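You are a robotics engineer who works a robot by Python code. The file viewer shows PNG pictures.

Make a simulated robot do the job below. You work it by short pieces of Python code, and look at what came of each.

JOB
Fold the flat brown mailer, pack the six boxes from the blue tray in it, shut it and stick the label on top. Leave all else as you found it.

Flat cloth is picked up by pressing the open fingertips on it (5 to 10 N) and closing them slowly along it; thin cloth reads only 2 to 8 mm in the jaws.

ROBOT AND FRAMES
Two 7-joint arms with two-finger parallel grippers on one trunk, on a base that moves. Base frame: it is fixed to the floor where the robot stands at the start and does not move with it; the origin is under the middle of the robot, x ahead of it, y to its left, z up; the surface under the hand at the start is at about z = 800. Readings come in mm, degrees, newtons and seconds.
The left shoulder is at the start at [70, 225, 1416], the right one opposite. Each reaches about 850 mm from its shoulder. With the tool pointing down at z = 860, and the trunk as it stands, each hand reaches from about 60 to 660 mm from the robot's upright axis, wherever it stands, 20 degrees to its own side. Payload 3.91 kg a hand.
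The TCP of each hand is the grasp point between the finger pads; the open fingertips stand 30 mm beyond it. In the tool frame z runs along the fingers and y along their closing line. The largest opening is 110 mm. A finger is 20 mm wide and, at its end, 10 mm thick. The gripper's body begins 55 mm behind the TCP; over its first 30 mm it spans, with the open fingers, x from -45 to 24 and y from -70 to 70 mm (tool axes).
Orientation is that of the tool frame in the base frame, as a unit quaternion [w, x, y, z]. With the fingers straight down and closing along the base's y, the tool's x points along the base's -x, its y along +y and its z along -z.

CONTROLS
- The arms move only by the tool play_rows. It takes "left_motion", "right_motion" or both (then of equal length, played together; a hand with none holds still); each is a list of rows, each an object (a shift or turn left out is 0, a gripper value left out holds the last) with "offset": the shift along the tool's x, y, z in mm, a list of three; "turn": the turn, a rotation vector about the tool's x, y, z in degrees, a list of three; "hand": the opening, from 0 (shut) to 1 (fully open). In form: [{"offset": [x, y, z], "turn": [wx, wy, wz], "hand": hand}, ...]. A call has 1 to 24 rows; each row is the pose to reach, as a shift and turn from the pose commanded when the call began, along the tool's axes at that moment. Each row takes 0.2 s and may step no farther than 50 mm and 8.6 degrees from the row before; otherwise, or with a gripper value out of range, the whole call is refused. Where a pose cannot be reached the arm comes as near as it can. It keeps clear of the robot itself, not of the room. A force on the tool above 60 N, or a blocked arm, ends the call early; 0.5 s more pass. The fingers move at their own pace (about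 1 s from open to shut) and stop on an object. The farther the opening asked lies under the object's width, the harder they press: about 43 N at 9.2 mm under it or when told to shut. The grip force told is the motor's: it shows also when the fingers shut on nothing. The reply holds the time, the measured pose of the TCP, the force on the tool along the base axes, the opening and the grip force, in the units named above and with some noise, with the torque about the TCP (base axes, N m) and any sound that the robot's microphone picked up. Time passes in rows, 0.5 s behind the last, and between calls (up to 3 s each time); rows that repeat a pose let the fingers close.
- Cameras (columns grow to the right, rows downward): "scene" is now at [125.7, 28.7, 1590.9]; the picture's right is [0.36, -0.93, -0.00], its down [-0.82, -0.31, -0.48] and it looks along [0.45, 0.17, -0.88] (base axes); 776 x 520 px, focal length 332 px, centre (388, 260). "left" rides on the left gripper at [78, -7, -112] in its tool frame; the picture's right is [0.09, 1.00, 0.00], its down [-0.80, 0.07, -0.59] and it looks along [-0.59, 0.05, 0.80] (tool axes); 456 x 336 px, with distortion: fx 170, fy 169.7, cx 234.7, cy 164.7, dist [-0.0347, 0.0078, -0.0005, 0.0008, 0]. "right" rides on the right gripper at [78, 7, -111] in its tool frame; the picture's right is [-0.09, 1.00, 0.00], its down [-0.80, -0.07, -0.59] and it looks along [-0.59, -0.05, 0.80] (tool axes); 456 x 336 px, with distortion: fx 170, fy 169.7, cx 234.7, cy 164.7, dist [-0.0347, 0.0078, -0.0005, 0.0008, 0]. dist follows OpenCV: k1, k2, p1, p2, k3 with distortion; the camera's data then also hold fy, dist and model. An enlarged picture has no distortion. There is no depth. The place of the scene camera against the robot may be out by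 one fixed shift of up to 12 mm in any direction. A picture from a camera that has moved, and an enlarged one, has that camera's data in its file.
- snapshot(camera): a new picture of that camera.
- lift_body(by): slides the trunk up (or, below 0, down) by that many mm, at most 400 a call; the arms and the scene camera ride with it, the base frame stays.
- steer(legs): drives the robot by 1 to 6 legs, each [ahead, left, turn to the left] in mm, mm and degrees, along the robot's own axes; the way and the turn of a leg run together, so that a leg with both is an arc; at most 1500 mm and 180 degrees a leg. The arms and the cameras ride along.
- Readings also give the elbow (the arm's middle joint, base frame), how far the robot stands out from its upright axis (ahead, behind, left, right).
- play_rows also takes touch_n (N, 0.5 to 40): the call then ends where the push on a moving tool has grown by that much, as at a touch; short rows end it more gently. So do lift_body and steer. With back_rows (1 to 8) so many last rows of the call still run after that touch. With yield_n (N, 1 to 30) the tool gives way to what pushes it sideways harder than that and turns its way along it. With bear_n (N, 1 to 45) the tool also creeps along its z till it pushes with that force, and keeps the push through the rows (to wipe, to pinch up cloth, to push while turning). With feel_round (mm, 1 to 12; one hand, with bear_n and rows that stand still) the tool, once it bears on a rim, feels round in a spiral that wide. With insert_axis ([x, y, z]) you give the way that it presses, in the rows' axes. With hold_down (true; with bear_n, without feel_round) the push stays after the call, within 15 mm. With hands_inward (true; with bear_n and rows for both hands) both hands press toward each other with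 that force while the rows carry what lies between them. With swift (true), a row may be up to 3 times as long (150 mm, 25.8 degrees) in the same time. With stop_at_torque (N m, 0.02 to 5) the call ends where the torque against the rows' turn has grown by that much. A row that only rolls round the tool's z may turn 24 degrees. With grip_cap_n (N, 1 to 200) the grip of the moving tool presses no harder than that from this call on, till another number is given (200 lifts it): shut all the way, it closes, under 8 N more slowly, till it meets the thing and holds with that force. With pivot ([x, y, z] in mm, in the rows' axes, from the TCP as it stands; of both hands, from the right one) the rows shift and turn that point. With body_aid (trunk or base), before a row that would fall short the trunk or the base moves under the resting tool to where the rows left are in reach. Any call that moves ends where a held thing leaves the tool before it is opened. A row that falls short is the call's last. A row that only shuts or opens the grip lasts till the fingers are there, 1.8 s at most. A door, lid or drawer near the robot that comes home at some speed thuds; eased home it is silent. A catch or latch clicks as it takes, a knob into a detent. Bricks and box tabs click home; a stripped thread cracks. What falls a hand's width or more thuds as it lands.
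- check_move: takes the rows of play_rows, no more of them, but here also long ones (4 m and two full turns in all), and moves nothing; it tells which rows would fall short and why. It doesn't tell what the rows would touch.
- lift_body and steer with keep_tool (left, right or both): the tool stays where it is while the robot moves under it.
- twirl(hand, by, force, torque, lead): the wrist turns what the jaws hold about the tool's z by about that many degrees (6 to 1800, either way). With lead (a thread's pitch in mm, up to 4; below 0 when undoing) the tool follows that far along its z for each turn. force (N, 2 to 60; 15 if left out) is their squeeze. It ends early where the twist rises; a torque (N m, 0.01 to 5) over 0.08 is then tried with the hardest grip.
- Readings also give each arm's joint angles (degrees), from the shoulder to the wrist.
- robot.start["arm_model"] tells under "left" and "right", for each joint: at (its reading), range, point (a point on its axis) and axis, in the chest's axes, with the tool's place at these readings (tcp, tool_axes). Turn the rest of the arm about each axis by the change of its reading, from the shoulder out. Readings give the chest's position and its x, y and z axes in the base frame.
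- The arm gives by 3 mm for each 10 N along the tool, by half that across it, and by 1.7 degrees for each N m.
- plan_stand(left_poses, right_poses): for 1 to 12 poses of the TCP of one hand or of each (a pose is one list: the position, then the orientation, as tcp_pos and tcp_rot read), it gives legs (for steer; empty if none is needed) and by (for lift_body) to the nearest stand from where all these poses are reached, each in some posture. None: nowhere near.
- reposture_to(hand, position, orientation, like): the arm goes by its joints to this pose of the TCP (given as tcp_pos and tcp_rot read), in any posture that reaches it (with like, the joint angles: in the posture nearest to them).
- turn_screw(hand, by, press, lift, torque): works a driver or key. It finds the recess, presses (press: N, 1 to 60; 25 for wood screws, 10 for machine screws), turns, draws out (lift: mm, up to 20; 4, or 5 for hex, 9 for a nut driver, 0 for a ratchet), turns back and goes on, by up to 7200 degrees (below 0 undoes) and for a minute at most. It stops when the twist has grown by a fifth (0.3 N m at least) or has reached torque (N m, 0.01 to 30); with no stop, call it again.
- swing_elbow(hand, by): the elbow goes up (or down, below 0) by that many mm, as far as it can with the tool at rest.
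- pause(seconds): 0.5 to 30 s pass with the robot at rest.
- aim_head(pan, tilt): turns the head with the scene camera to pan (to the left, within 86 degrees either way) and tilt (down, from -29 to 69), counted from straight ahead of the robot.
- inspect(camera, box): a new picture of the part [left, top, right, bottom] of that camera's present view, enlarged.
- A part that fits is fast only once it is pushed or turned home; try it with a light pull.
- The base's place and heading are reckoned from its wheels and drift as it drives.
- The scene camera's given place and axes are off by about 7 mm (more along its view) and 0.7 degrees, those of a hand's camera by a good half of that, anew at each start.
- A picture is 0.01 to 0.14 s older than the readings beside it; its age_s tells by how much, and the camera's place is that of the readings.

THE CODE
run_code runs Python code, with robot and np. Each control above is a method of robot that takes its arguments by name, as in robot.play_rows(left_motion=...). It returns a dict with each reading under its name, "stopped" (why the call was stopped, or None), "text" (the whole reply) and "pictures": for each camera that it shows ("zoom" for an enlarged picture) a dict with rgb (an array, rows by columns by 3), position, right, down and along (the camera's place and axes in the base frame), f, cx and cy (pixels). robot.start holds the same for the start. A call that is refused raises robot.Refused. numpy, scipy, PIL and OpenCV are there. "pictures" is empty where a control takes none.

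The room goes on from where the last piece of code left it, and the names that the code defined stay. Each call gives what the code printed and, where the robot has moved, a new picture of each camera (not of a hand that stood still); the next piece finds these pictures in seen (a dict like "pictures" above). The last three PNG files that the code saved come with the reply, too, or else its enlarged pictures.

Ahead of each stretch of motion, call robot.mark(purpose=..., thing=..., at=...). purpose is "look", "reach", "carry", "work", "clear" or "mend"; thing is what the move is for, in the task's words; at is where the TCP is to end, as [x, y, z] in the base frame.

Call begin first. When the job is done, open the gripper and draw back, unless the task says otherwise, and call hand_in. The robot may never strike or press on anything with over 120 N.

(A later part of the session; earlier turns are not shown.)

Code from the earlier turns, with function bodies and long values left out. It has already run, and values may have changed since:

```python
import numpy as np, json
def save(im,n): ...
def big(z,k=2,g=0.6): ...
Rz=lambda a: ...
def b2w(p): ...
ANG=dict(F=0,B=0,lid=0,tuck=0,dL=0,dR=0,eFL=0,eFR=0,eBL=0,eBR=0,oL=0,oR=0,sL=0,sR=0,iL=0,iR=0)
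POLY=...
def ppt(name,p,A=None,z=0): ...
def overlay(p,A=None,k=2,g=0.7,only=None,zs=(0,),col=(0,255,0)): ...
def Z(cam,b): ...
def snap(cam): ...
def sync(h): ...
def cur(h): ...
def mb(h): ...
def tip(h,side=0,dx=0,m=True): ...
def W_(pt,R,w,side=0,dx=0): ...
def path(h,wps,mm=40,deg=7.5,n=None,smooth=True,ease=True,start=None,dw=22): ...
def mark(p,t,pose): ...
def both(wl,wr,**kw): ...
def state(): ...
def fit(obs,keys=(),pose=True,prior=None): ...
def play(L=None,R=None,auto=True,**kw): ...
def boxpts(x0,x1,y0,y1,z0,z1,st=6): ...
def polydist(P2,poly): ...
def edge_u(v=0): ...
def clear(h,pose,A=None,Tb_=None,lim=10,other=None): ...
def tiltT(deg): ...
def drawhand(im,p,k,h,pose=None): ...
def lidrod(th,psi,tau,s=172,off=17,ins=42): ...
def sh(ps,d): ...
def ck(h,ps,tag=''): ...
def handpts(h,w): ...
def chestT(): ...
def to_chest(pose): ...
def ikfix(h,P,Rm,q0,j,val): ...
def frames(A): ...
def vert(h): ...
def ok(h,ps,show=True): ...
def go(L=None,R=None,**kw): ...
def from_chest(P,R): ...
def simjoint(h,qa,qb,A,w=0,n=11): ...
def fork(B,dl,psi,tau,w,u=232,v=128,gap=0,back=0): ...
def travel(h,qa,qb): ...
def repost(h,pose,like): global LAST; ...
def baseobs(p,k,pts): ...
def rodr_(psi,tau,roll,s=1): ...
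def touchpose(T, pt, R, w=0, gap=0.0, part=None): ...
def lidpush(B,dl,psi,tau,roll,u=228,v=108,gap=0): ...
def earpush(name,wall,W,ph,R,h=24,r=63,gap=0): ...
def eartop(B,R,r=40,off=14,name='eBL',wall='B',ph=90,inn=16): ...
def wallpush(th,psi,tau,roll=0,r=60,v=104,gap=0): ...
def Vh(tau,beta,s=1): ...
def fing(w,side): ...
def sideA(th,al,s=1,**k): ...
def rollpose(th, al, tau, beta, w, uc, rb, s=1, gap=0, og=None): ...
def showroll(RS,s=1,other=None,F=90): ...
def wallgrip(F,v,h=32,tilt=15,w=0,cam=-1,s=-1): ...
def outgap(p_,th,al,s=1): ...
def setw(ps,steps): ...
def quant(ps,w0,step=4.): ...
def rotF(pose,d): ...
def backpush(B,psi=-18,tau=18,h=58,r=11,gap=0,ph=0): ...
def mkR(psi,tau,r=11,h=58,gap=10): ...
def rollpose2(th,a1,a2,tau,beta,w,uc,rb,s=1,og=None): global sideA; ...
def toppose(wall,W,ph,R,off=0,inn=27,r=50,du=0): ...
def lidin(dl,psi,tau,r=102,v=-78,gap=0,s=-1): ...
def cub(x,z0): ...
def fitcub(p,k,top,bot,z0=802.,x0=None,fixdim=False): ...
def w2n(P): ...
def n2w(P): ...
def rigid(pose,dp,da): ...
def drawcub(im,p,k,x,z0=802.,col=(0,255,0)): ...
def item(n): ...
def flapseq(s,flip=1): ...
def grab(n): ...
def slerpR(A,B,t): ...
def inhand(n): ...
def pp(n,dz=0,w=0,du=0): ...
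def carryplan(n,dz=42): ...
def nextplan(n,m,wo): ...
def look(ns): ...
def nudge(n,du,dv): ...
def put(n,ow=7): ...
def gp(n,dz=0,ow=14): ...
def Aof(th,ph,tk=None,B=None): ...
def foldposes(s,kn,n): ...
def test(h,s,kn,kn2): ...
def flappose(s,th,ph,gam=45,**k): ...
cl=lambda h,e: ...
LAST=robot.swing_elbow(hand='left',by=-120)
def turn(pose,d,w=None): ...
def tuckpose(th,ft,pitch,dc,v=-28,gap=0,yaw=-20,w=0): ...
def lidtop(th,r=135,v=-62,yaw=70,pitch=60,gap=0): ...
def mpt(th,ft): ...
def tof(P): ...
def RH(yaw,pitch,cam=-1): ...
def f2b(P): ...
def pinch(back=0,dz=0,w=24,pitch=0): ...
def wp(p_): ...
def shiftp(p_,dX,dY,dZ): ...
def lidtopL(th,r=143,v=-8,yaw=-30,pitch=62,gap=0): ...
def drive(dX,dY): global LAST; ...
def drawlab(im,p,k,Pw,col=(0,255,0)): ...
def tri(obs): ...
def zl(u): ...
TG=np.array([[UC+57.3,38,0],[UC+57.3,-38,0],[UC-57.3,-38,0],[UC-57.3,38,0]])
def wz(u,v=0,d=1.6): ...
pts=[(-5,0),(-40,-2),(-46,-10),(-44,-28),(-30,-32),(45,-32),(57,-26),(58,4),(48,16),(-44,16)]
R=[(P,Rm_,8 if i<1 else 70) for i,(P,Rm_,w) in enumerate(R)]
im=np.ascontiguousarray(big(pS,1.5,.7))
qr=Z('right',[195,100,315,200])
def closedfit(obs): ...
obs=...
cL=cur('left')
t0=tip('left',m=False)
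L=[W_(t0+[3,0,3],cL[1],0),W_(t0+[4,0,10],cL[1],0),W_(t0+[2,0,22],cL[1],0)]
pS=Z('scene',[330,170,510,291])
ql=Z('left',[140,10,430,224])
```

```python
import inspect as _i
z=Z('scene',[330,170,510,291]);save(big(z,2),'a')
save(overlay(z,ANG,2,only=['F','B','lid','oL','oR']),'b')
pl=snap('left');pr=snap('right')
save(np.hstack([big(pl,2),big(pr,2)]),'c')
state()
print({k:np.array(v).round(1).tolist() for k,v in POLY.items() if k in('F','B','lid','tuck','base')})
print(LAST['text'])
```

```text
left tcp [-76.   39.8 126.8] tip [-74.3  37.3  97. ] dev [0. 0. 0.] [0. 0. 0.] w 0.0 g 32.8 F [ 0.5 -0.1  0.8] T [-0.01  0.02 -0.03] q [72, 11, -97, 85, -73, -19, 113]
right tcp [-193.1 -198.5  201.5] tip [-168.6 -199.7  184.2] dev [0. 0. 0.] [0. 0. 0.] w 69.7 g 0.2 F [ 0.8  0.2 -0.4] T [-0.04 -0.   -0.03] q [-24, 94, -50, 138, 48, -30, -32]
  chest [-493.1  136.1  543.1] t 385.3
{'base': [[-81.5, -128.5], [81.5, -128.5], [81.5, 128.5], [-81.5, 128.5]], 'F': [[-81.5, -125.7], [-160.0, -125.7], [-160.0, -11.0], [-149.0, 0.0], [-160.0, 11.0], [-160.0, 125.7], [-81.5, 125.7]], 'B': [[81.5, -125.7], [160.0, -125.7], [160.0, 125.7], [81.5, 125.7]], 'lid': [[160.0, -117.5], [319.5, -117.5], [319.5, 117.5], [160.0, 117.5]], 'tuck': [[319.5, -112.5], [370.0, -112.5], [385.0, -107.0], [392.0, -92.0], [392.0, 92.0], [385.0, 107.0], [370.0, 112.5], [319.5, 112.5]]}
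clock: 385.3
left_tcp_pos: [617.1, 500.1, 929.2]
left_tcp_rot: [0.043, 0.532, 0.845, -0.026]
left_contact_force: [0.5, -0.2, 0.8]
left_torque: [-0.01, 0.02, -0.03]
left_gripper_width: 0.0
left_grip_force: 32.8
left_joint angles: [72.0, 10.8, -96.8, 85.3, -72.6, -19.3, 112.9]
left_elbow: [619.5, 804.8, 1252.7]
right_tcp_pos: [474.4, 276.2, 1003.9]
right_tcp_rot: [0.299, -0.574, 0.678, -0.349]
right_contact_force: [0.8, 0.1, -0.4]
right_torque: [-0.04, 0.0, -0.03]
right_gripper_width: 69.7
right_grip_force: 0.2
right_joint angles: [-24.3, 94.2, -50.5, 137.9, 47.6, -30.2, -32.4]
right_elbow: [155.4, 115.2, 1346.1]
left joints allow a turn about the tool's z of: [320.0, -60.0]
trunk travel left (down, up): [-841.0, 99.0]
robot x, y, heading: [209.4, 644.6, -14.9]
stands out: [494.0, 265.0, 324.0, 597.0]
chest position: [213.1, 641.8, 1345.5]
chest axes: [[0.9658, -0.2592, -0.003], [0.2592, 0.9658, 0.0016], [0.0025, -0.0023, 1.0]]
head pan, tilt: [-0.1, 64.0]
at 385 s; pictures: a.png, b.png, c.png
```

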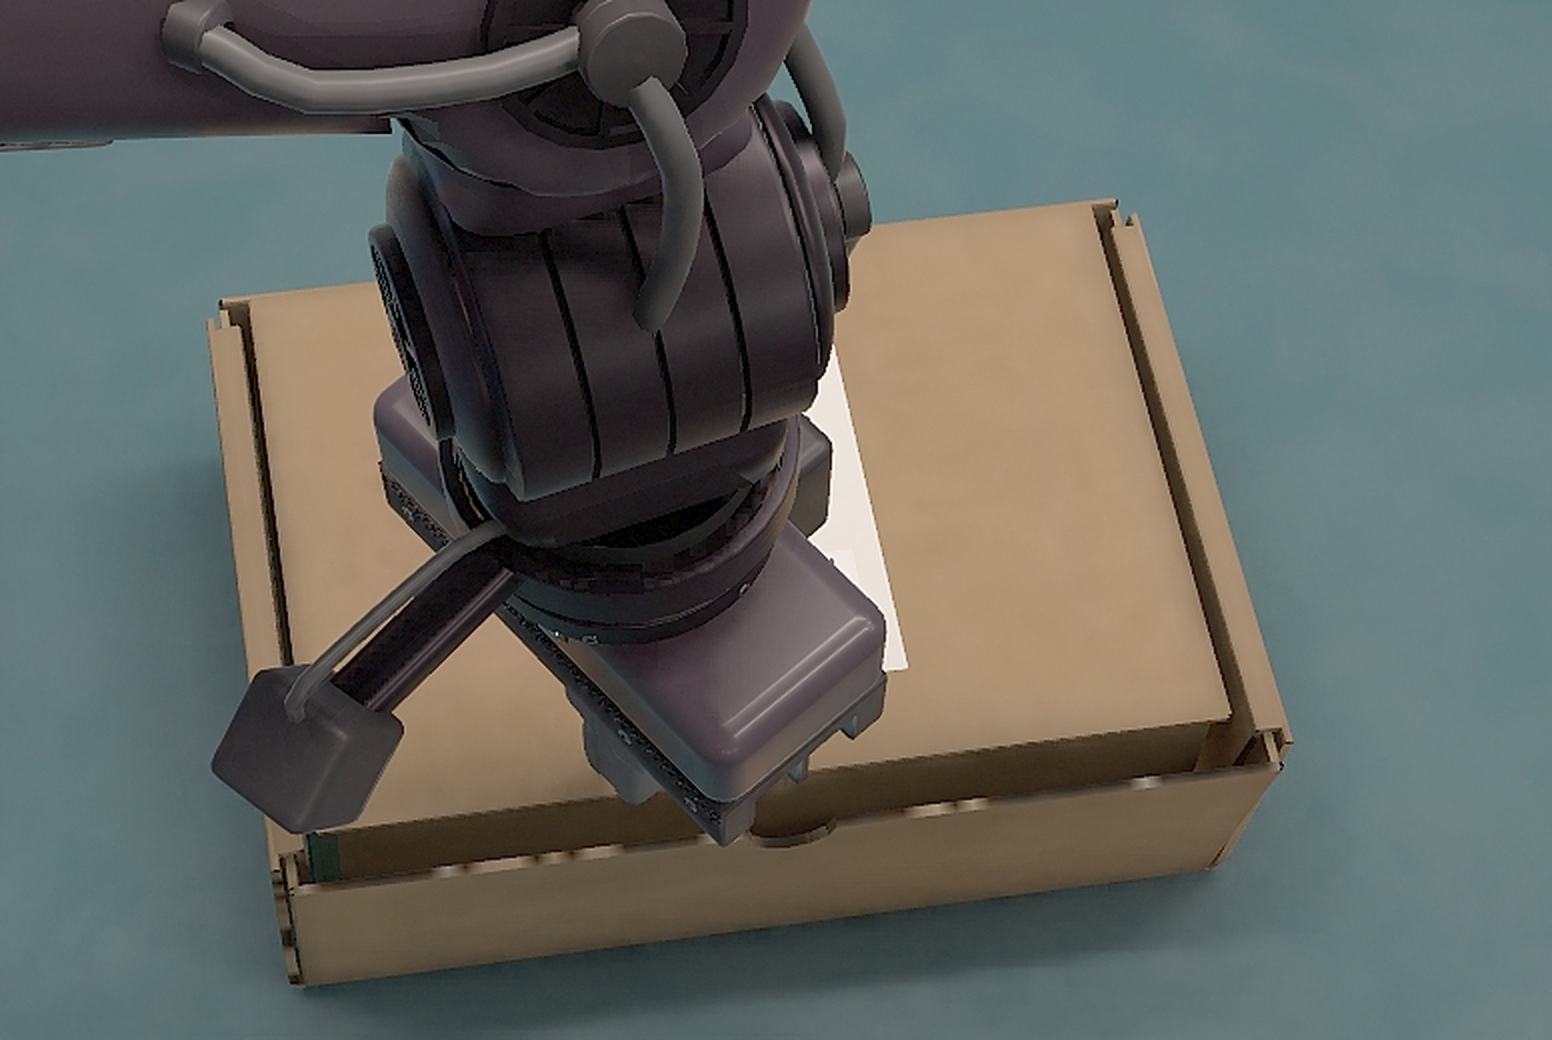

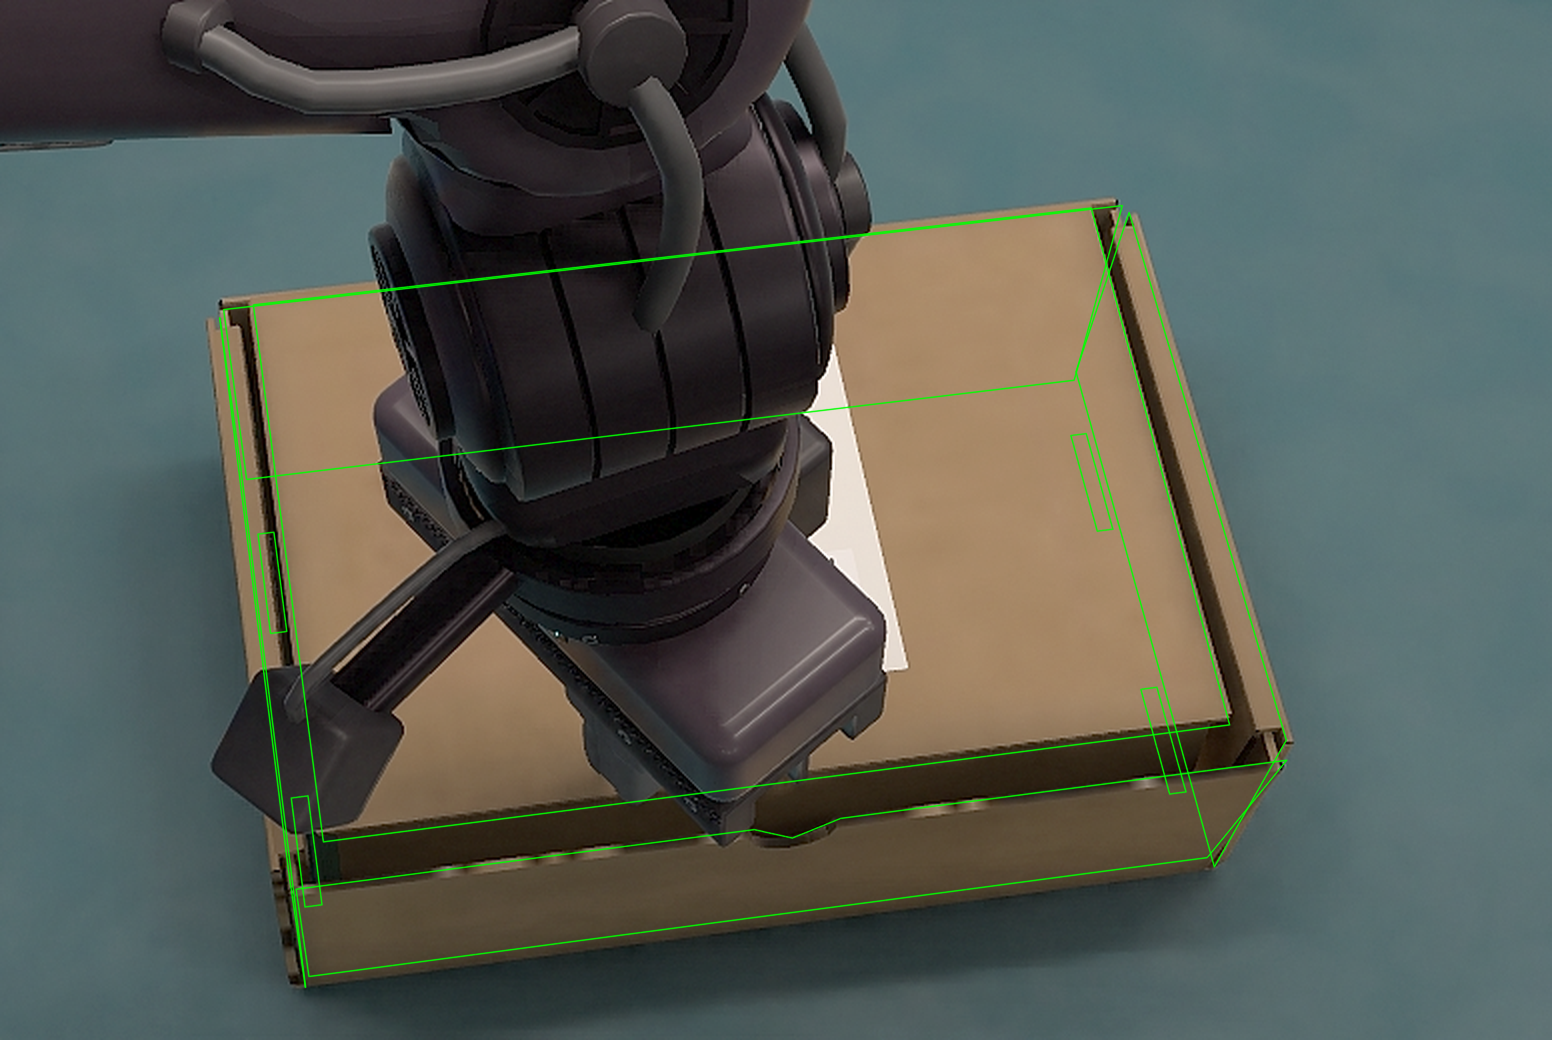

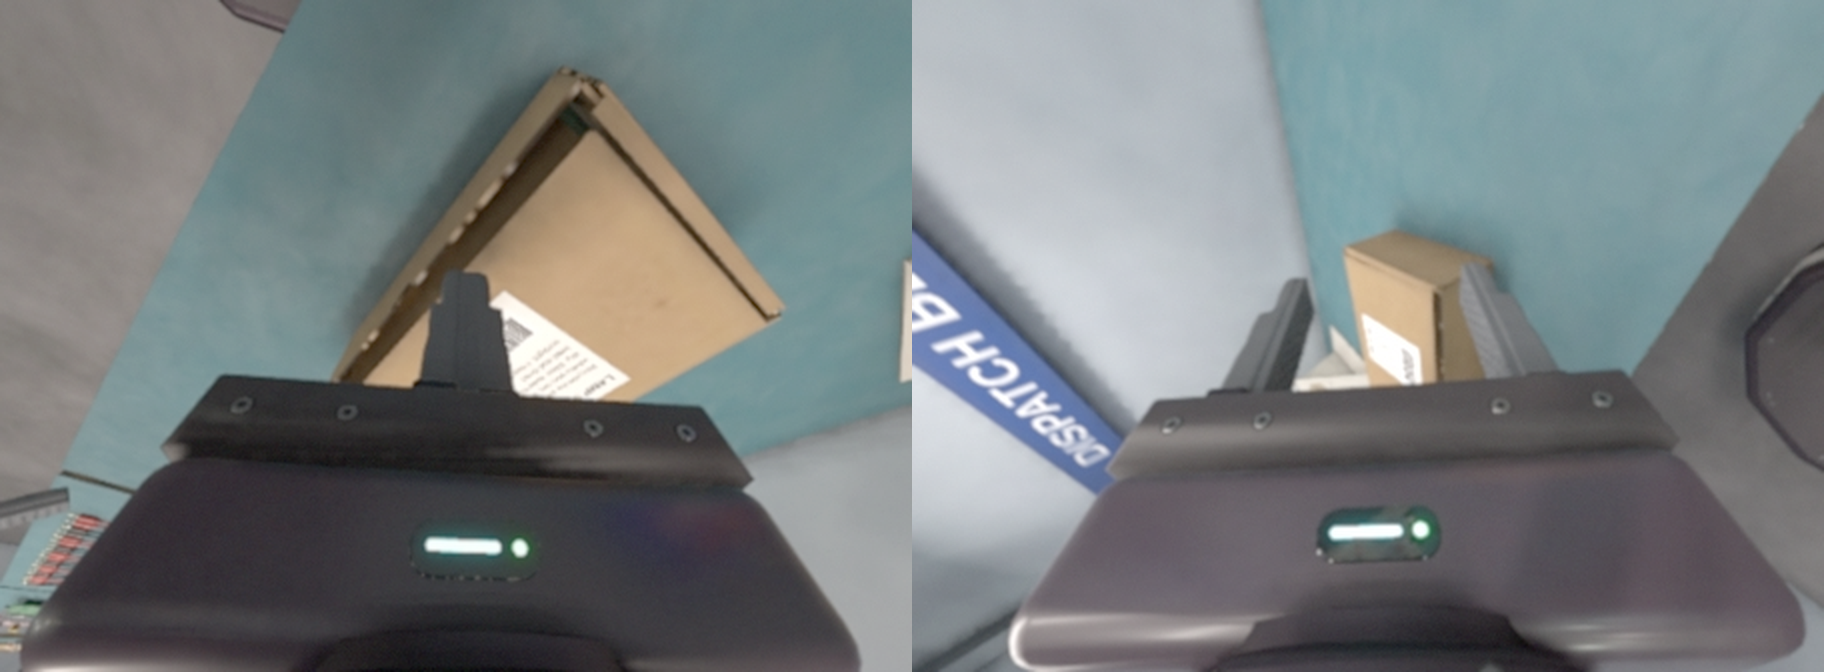

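```python
RL0=cur('left')[1];RR0=cur('right')[1]
print(RL0.round(2));print(RR0.round(2))
def wall_gap(h,pose,n,A=None):
    # signed distance of hand points from the outer face of wall n (points below its top)
    P,R,w=pose;T=np.linalg.inv(frames(A or ANG)[n]);best=(1e9,None)
    for part,pts in handpts(h,w).items():
        Wp=pts@R.T+P;q=Wp@T[:3,:3].T+T[:3,3]
        m=(np.abs(q[:,0])<=162)&(np.abs(q[:,0])>=81)&(np.abs(q[:,1])<126)
        if m.any():
            d=-q[m,2]-3;k=d.argmin()
            if d[k]<best[0]:best=(round(float(d[k]),1),part,Wp[m][k].round(0))
    return best
v0=26
for yaw,beta in[(-58,6),(-75,6),(-90,0),(-45,0),(-30,10),(0,10)]:
    R=Rz(yaw)@Vh(90,beta)
    a=W_([60,v0+3,104],R,0);b=W_([108,v0,96],R,0);c=W_([110,v0,58],R,0);d=W_([88,v0,58],R,0)
    ps=path('left',[a,b,c,d]);print(yaw,beta,R[:,2].round(2),ok('left',ps),wall_gap('left',c,'B'),clear('left',c))
for yaw,pitch in[(0,35),(10,30),(15,25)]:
    R=RH(yaw,pitch)
    a=W_([-135,-50,110],R,0);c=W_([-108,v0,60],R,0);d=W_([-84,v0,60],R,0)
    ps=path('right',[a,c,d]);print(yaw,pitch,ok('right',ps),wall_gap('right',c,'F'),clear('right',c))
```

```text
[[-0.53  0.85  0.05]
 [ 0.84  0.53 -0.08]
 [-0.1   0.   -0.99]]
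[[-0.05 -0.58  0.82]
 [-1.    0.03 -0.04]
 [-0.   -0.82 -0.58]]
-58 6 [ 0.06 -0.09 -0.99] True (3.3, 'f-', array([92., 29., 76.])) f-/B:3 f-/lid:5
-75 6 [ 0.03 -0.1  -0.99] True (4.9, 'f-', array([93., 34., 76.])) f-/B:5 f-/lid:6
   CHECK left 9 left hand would fall short: row 7, 8, 9 (row 7: the arm can't take that pose from this posture; short by 19.0 mm and 0.0 degrees; another posture of the arm reaches the last pose; with body_aid the robot looks for a place from which the rows are in reach)
-90 0 [ 0.  0. -1.] False (7.4, 'f-', array([96., 16., 77.])) f-/B:7 f-/lid:9
   CHECK left 8 left hand would fall short: row 6, 7, 8 (row 6: the arm would meet the robot's body; short by 31.0 mm and 0.0 degrees; another posture of the arm reaches the last pose; with body_aid the robot looks for a place from which the rows are in reach)
-45 0 [ 0.  0. -1.] False (4.4, 'f-', array([93., 23., 77.])) f-/B:4 f-/lid:6
-30 10 [ 0.15 -0.09 -0.98] True (3.2, 'f-', array([92., 20., 75.])) f+/B:10 f-/B:3 f-/lid:4
0 10 [ 0.17  0.   -0.98] True (8.4, 'f-', array([97., 26., 75.])) f+/B:8 f+/lid:9 f-/B:8 f-/lid:9
0 35 True (11.7, 'f-', array([-102.,   36.,   68.])) 
10 30 True (10.7, 'f-', array([-101.,   17.,   69.])) 
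15 25 True (10.7, 'f-', array([-101.,   17.,   69.]))
at 385 s; pictures: scene
```

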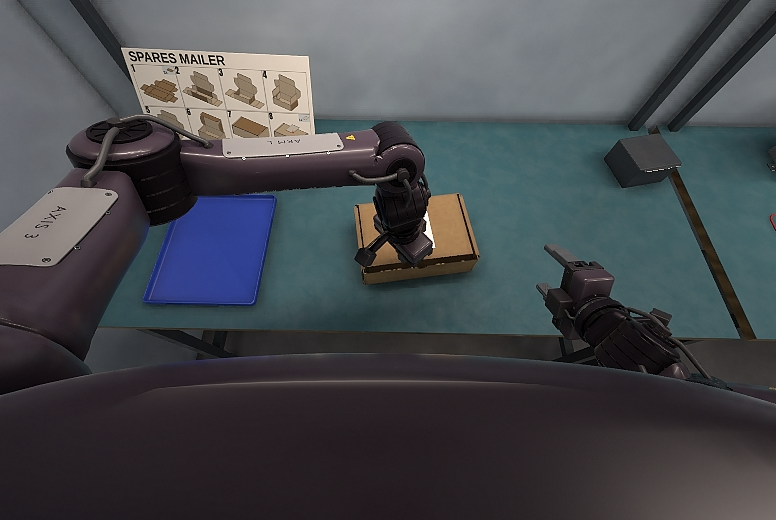

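```python
for yaw,beta in[(-75,12),(-75,18),(-85,18),(-90,22),(-70,20)]:
    R=Rz(yaw)@Vh(90,beta);res=[]
    for uu in(116,130,145,160):
        a=W_([50,v0+3,106],R,0);b=W_([uu-2,v0,96],R,0);c=W_([uu,v0,56],R,0)
        res.append(ok('left',path('left',[a,b,c]),show=False))
    c=W_([116,v0,56],R,0)
    print(yaw,beta,R[:,2].round(2),res,wall_gap('left',c,'B'),clear('left',c))
RLq=Rz(-85)@Vh(90,18);RRq=RH(6,33)
wl=[W_([-20,34,108],Rz(-68)@Vh(90,10),0),W_([80,v0+2,108],RLq,0),W_([114,v0-2,94],RLq,0),W_([115,v0-4,55],RLq,0)]
wr=[W_([-150,-90,140],RH(2,34),20),W_([-125,5,80],RRq,0),W_([-107,v0,60],RRq,0)]
L,R_=both(wl,wr)
print(len(L),ok('left',L),ok('right',R_))
for a,b in zip(L,R_):
    print((a[0]+30*a[1][:,2]).round(0),clear('left',a,lim=14,other=b),'|',(b[0]+30*b[1][:,2]).round(0),round(b[2]),clear('right',b,lim=14))
print(wall_gap('left',L[-1],'B'),wall_gap('right',R_[-1],'F'))
```

```text
-75 12 [ 0.05 -0.2  -0.98] [True, True, False, False] (10.1, 'f-', array([99., 36., 76.])) 
-75 18 [ 0.08 -0.3  -0.95] [True, True, True, False] (9.7, 'f-', array([98., 38., 75.])) f-/B:9
-85 18 [ 0.03 -0.31 -0.95] [True, True, True, False] (12.1, 'f-', array([101.,  41.,  75.])) 
-90 22 [ 0.   -0.37 -0.93] [True, True, True, False] (13.3, 'f-', array([102.,  24.,  77.])) 
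-70 20 [ 0.12 -0.32 -0.94] [True, True, True, True] (7.8, 'f-', array([96., 39., 78.])) f-/B:8 f-/lid:9
8 True True
[-58.  36. 101.] hands:175 | [-166. -181.  178.] 62 
[-26.  34. 108.] hands:154 | [-161. -145.  165.] 45 
[  6.  32. 108.] hands:148 | [-154. -111.  150.] 30 
[ 39.  31. 108.] hands:156 | [-147.  -77.  133.] 17 
[ 73.  28. 108.] hands:175 | [-141.  -44.  114.] 11 
[105.  26. 101.] hands:197 | [-132.  -13.   93.] 4 
[115.  22.  72.] f-/B:13 f-/lid:14 hands:185 | [-118.   15.   71.] 0 
[115.  22.  55.] f-/B:11 f-/lid:12 hands:171 | [-107.   26.   60.] 0 f-/F:10
(10.8, 'f-', array([100.,  39.,  77.])) (9.9, 'f-', array([-101.,   17.,   68.]))
at 385 s; pictures: scene
```

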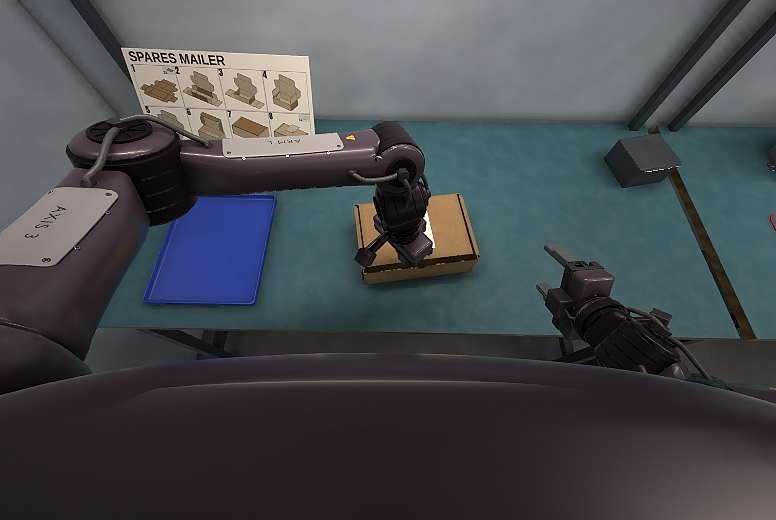

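```python
wl=[W_([-20,34,108],Rz(-68)@Vh(90,10),0),W_([82,v0+2,108],RLq,0),W_([115,v0-2,94],RLq,0),W_([114,v0-6,55],RLq,0)]
wr=[W_([-150,-90,140],RH(2,34),10),W_([-125,5,80],RRq,0),W_([-106,v0+2,60],RRq,0)]
L,R_=both(wl,wr,mm=30)
mark('mend','front and back wall of the mailer',L[-1])
go(L,R_);state()
z=Z('scene',[330,150,510,271]);save(overlay(z,ANG,2,only=['F','B','lid']),'a')
pl=snap('left');pr=snap('right')
save(np.hstack([big(pl,2),big(pr,2)]),'c')
print(wall_gap('left',(*mb('left'),0),'B'),wall_gap('right',(*mb('right'),0),'F'))
```

```text
>> left joints allow a turn about the tool's z of: [260.0, -130.0] | right joints allow a turn about the tool's z of: [210.0, -140.0]
left tcp [114.7  30.   82.7] tip [115.5  20.7  54.2] dev [ 1.5  0.7 -0.8] [-0.1 -0.   0.1] w 0.0 g 33.3 F [ 0.   0.  -0.3] T [-0.01 -0.02 -0.01] q [72, -7, -108, 24, -52, 18, 52]
right tcp [-131.4   23.9   74.6] tip [-106.4   26.5   58.3] dev [-0.4 -1.5 -1.7] [ 0.2 -0.2 -0.1] w 0.1 g 12.3 F [-0.4 -0.   0. ] T [-0.01  0.01  0.02] q [-9, 32, -62, 108, 43, -26, -72]
  chest [-492.1  136.8  542.9] t 388.4
left tcp [114.7  30.   82.7] tip [115.5  20.7  54.2] dev [0. 0. 0.] [0. 0. 0.] w 0.0 g 33.3 F [ 0.   0.  -0.3] T [-0.01 -0.02 -0.01] q [72, -7, -108, 24, -52, 18, 52]
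right tcp [-131.4   23.9   74.6] tip [-106.4   26.5   58.3] dev [0. 0. 0.] [0. 0. 0.] w 0.1 g 12.3 F [-0.4 -0.   0. ] T [-0.01  0.01  0.02] q [-9, 32, -62, 108, 43, -26, -72]
  chest [-492.1  136.8  542.9] t 388.4
(11.4, 'f-', array([100.,  37.,  77.])) (9.5, 'f-', array([-100.,   17.,   67.]))
at 388 s; pictures: scene, right, left, a.png, c.png
```

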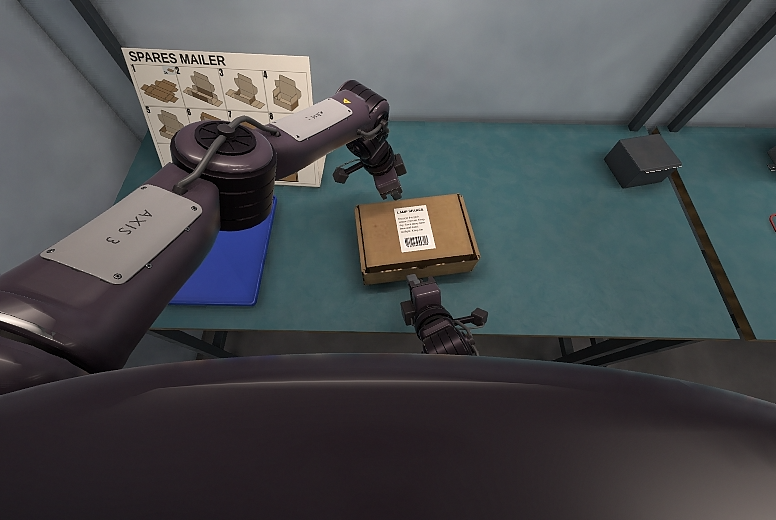

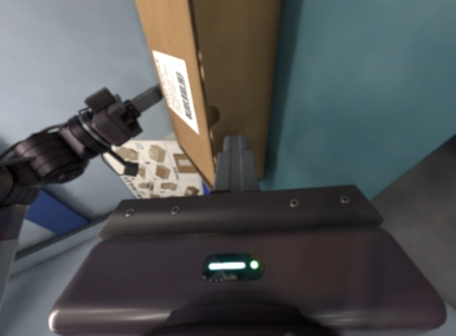

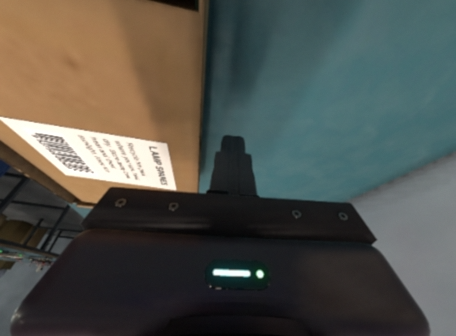

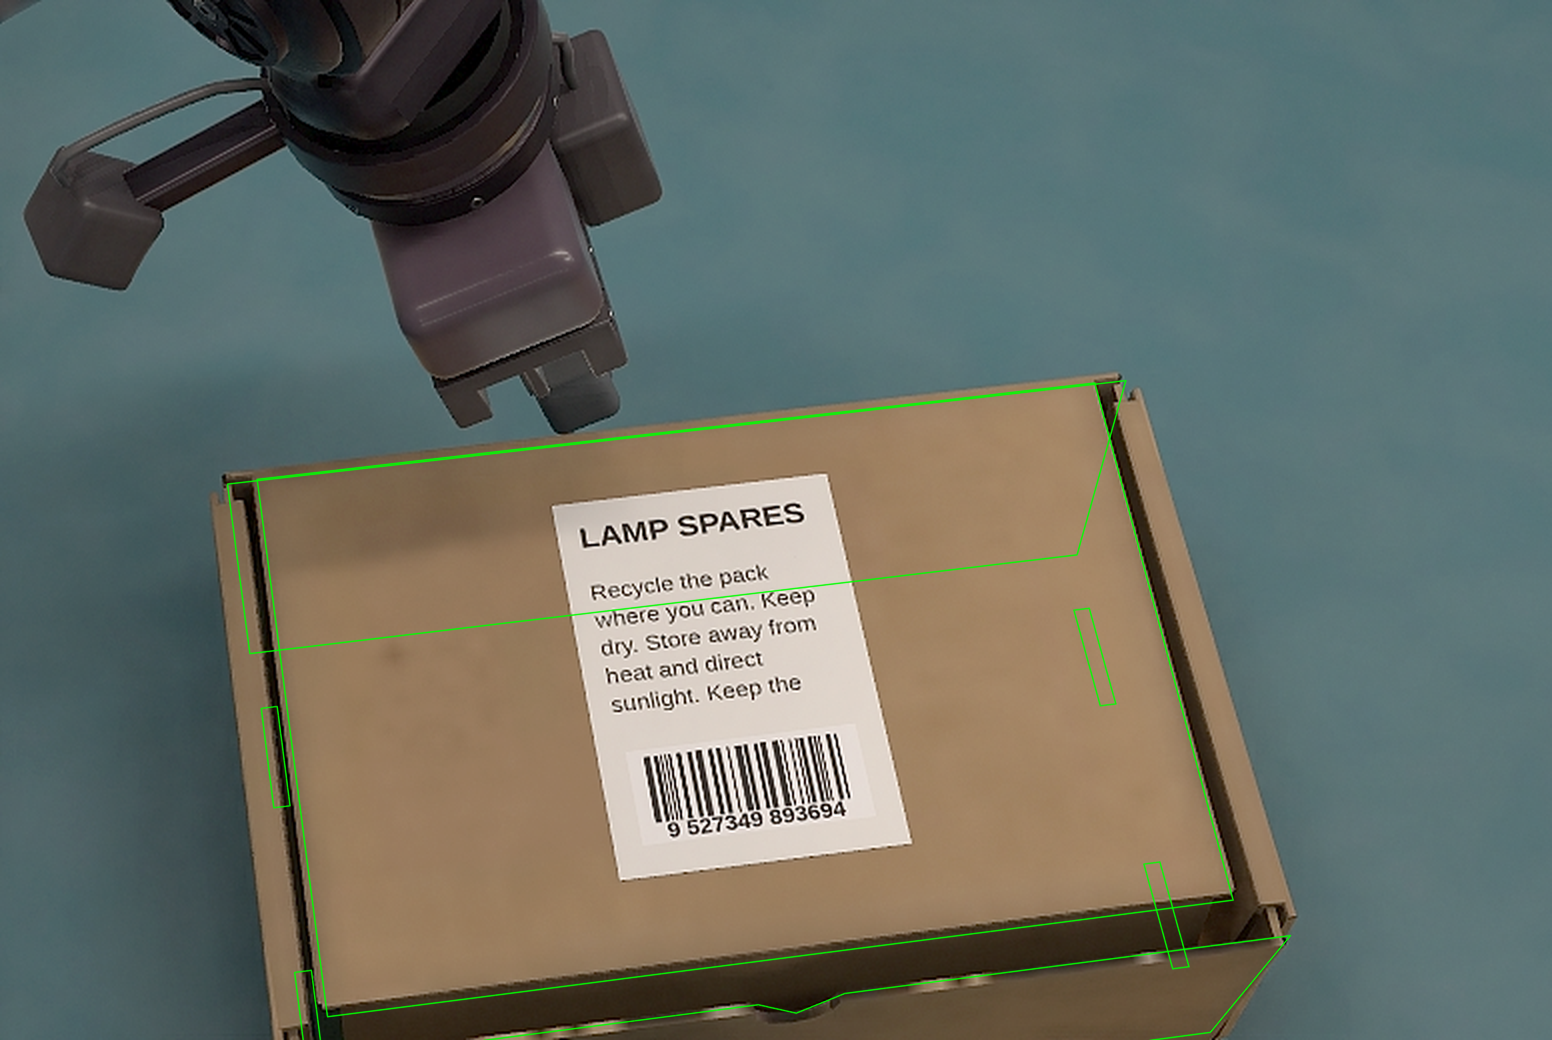

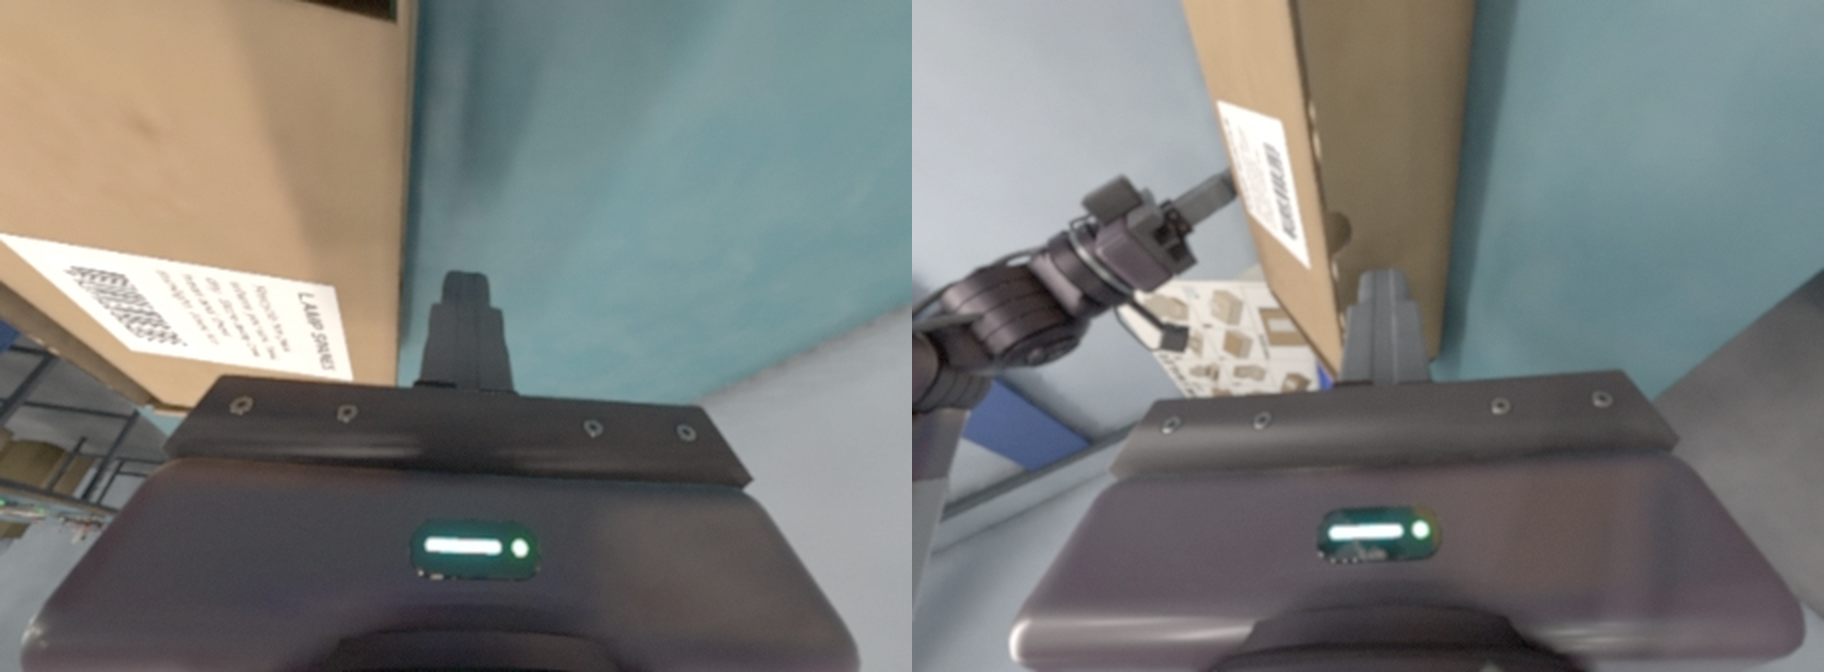

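```python
PL,RL_,_=cur('left');PR,RR_,_=cur('right')
sl=[4,8,11,13.5,15.5,17.5,19,20.5,22,23.5,25]
sr=[4,7.5,10,12.5,14.5,16.5,18,19.5,21,22,23]
L=[(PL+np.array([-s,0,0]),RL_,0) for s in sl]
R_=[(PR+np.array([s,0,min(s,8)*.25]),RR_,0) for s in sr]
mark('mend','front and back wall of the mailer',R_[-1])
r=go(L,R_,auto=False,touch_n=11);print(r['stopped']);state()
z=Z('scene',[330,170,510,291]);save(big(z,2),'a')
pl=snap('left');pr=snap('right')
save(np.hstack([big(pl,2),big(pr,2)]),'c')
print(wall_gap('left',(*mb('left'),0),'B'),wall_gap('right',(*mb('right'),0),'F'))
```

```text
>> left joints allow a turn about the tool's z of: [260.0, -200.0] | right joints allow a turn about the tool's z of: [190.0, -150.0] | stopped in row 11 (right hand): the force on the tool changed by as much as was asked; the commanded pose now lies on the row's line, as far along as the tool got
STOPPED stopped in row 11 (right hand): the force on the tool changed by as much as was asked; the commanded pose now lies on the row's line, as far along as the tool got
left tcp [93.9 28.6 84.3] tip [95.1 19.3 55.8] dev [0. 0. 0.] [0. 0. 0.] w 0.0 g 32.8 F [ 3.1 -2.  -0.6] T [-0.02 -0.03  0.01] q [72, 1, -103, 40, -52, 8, 55]
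right tcp [-112.6   24.5   77.9] tip [-87.5  27.1  61.6] dev [0. 0. 0.] [0. 0. 0.] w 0.1 g 12.1 F [-3.5  1.3  2.1] T [-0.03  0.01 -0.02] q [-7, 31, -61, 106, 40, -28, -72]
  chest [-492.1  136.4  542.9] t 391.4
stopped in row 11 (right hand): the force on the tool changed by as much as was asked; the commanded pose now lies on the row's line, as far along as the tool got
left tcp [93.9 28.6 84.3] tip [95.1 19.3 55.8] dev [0. 0. 0.] [0. 0. 0.] w 0.0 g 32.8 F [ 3.1 -2.  -0.6] T [-0.02 -0.03  0.01] q [72, 1, -103, 40, -52, 8, 55]
right tcp [-112.6   24.5   77.9] tip [-87.5  27.1  61.6] dev [0. 0. 0.] [0. 0. 0.] w 0.1 g 12.1 F [-3.5  1.3  2.1] T [-0.03  0.01 -0.02] q [-7, 31, -61, 106, 40, -28, -72]
  chest [-492.1  136.4  542.9] t 391.4
(-9.4, 'f-', array([79., 36., 78.])) (-9.6, 'f-', array([-81.,  18.,  70.]))
at 391 s; pictures: scene, right, left, a.png, c.png
```

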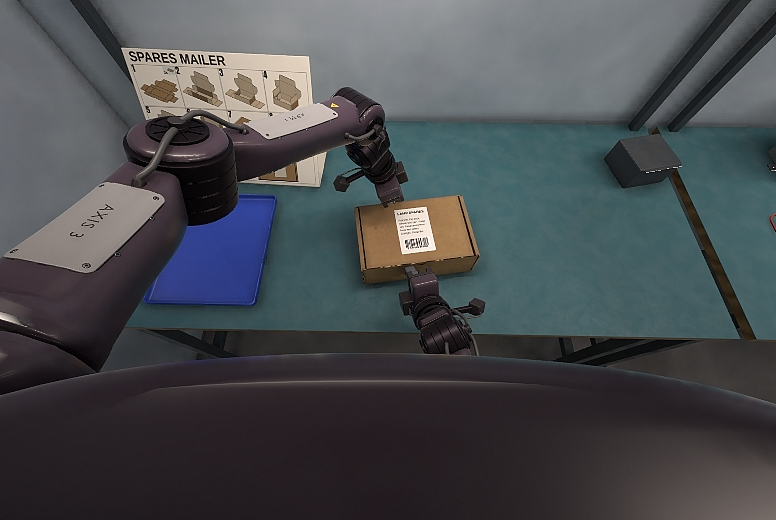

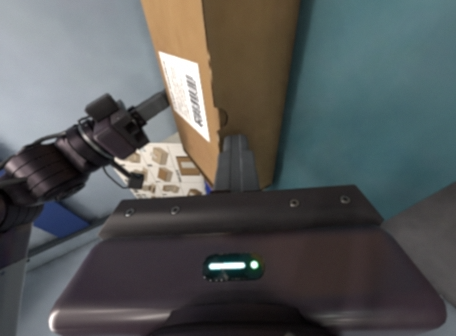

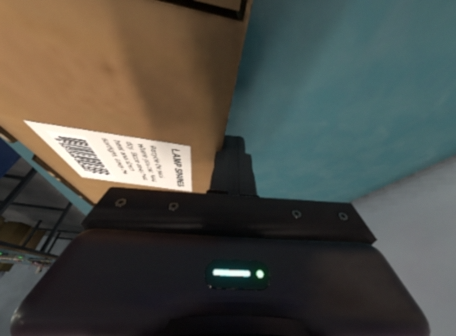

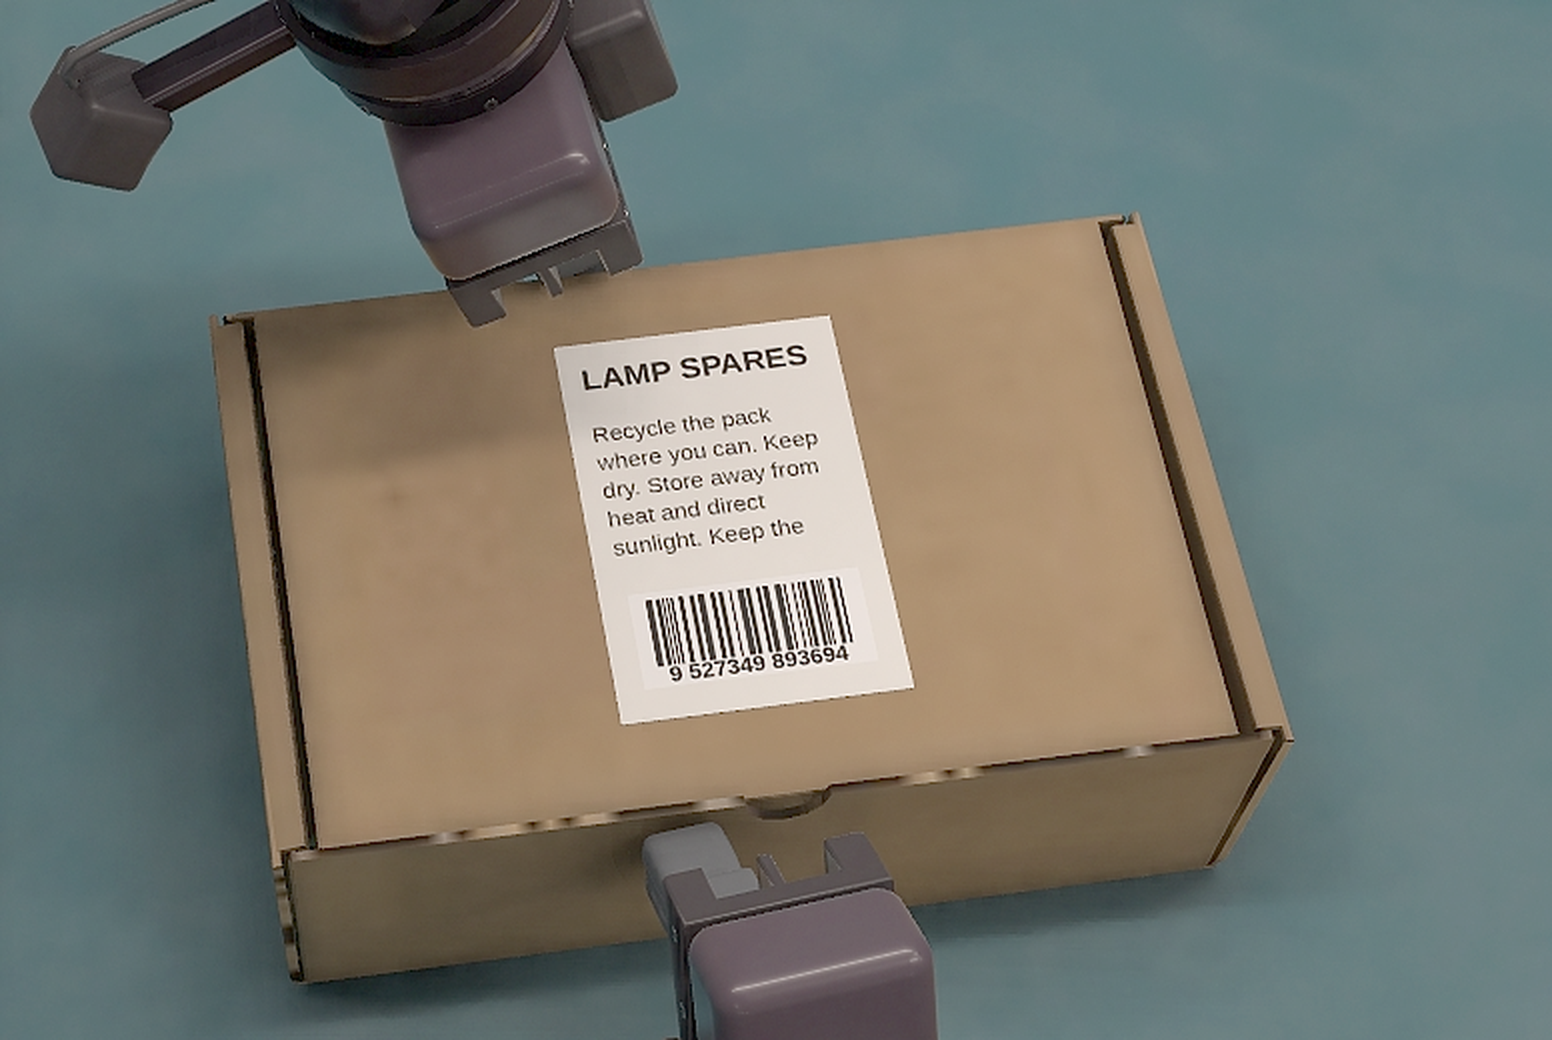

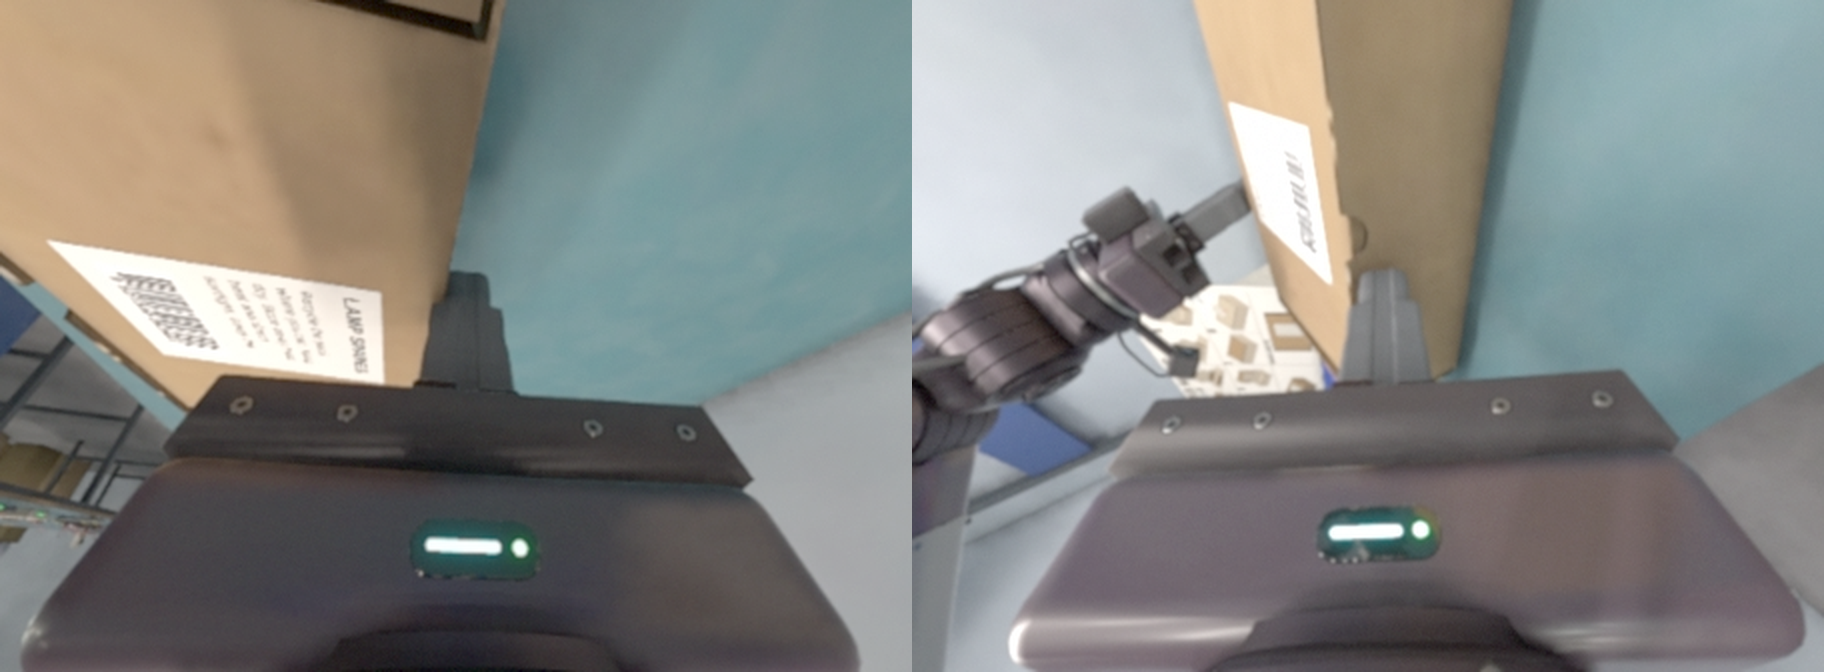

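```python
PL,RL_,_=cur('left');PR,RR_,_=cur('right')
L=[(PL+np.array(d,float),RL_,0) for d in([3,0,0],[8,0,0],[15,1,5],[20,4,18])]
R_=[(PR+np.array(d,float),RR_,0) for d in([-3,0,0],[-8,0,0],[-17,-2,3],[-28,-8,10])]
mark('clear','mailer',R_[-1])
r=go(L,R_);print(r['stopped']);state()
z=Z('scene',[330,170,510,291]);save(big(z,2),'a');zA=z
pl=snap('left');pr=snap('right')
save(np.hstack([big(pl,2),big(pr,2)]),'c')
```

```text
>> left joints allow a turn about the tool's z of: [260.0, -210.0] | right joints allow a turn about the tool's z of: [230.0, -110.0]
left tcp [112.8  31.6 100.9] tip [113.7  22.4  72.4] dev [-1.1 -1.  -1.4] [ 0.3  0.5 -0.1] w 0.0 g 33.2 F [-0.3 -0.   0.1] T [-0.02 -0.01 -0.01] q [74, -2, -104, 32, -55, 13, 53]
right tcp [-138.3   16.2   88.6] tip [-113.3   18.8   72.3] dev [ 2.3 -0.3  0.7] [-0.  0.  0.] w 0.1 g 12.8 F [0.3 0.7 0.3] T [ 0.03 -0.01 -0.01] q [-11, 35, -62, 111, 44, -27, -74]
  chest [-492.3  136.4  542.9] t 393.2
None
left tcp [112.8  31.6 100.9] tip [113.7  22.4  72.4] dev [0. 0. 0.] [0. 0. 0.] w 0.0 g 33.2 F [-0.3 -0.   0.1] T [-0.02 -0.01 -0.01] q [74, -2, -104, 32, -55, 13, 53]
right tcp [-138.3   16.2   88.6] tip [-113.3   18.8   72.3] dev [0. 0. 0.] [0. 0. 0.] w 0.1 g 12.8 F [0.3 0.7 0.3] T [ 0.03 -0.01 -0.01] q [-11, 35, -62, 111, 44, -27, -74]
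  chest [-492.3  136.4  542.9] t 393.2
at 393 s; pictures: scene, right, left, a.png, c.png
```

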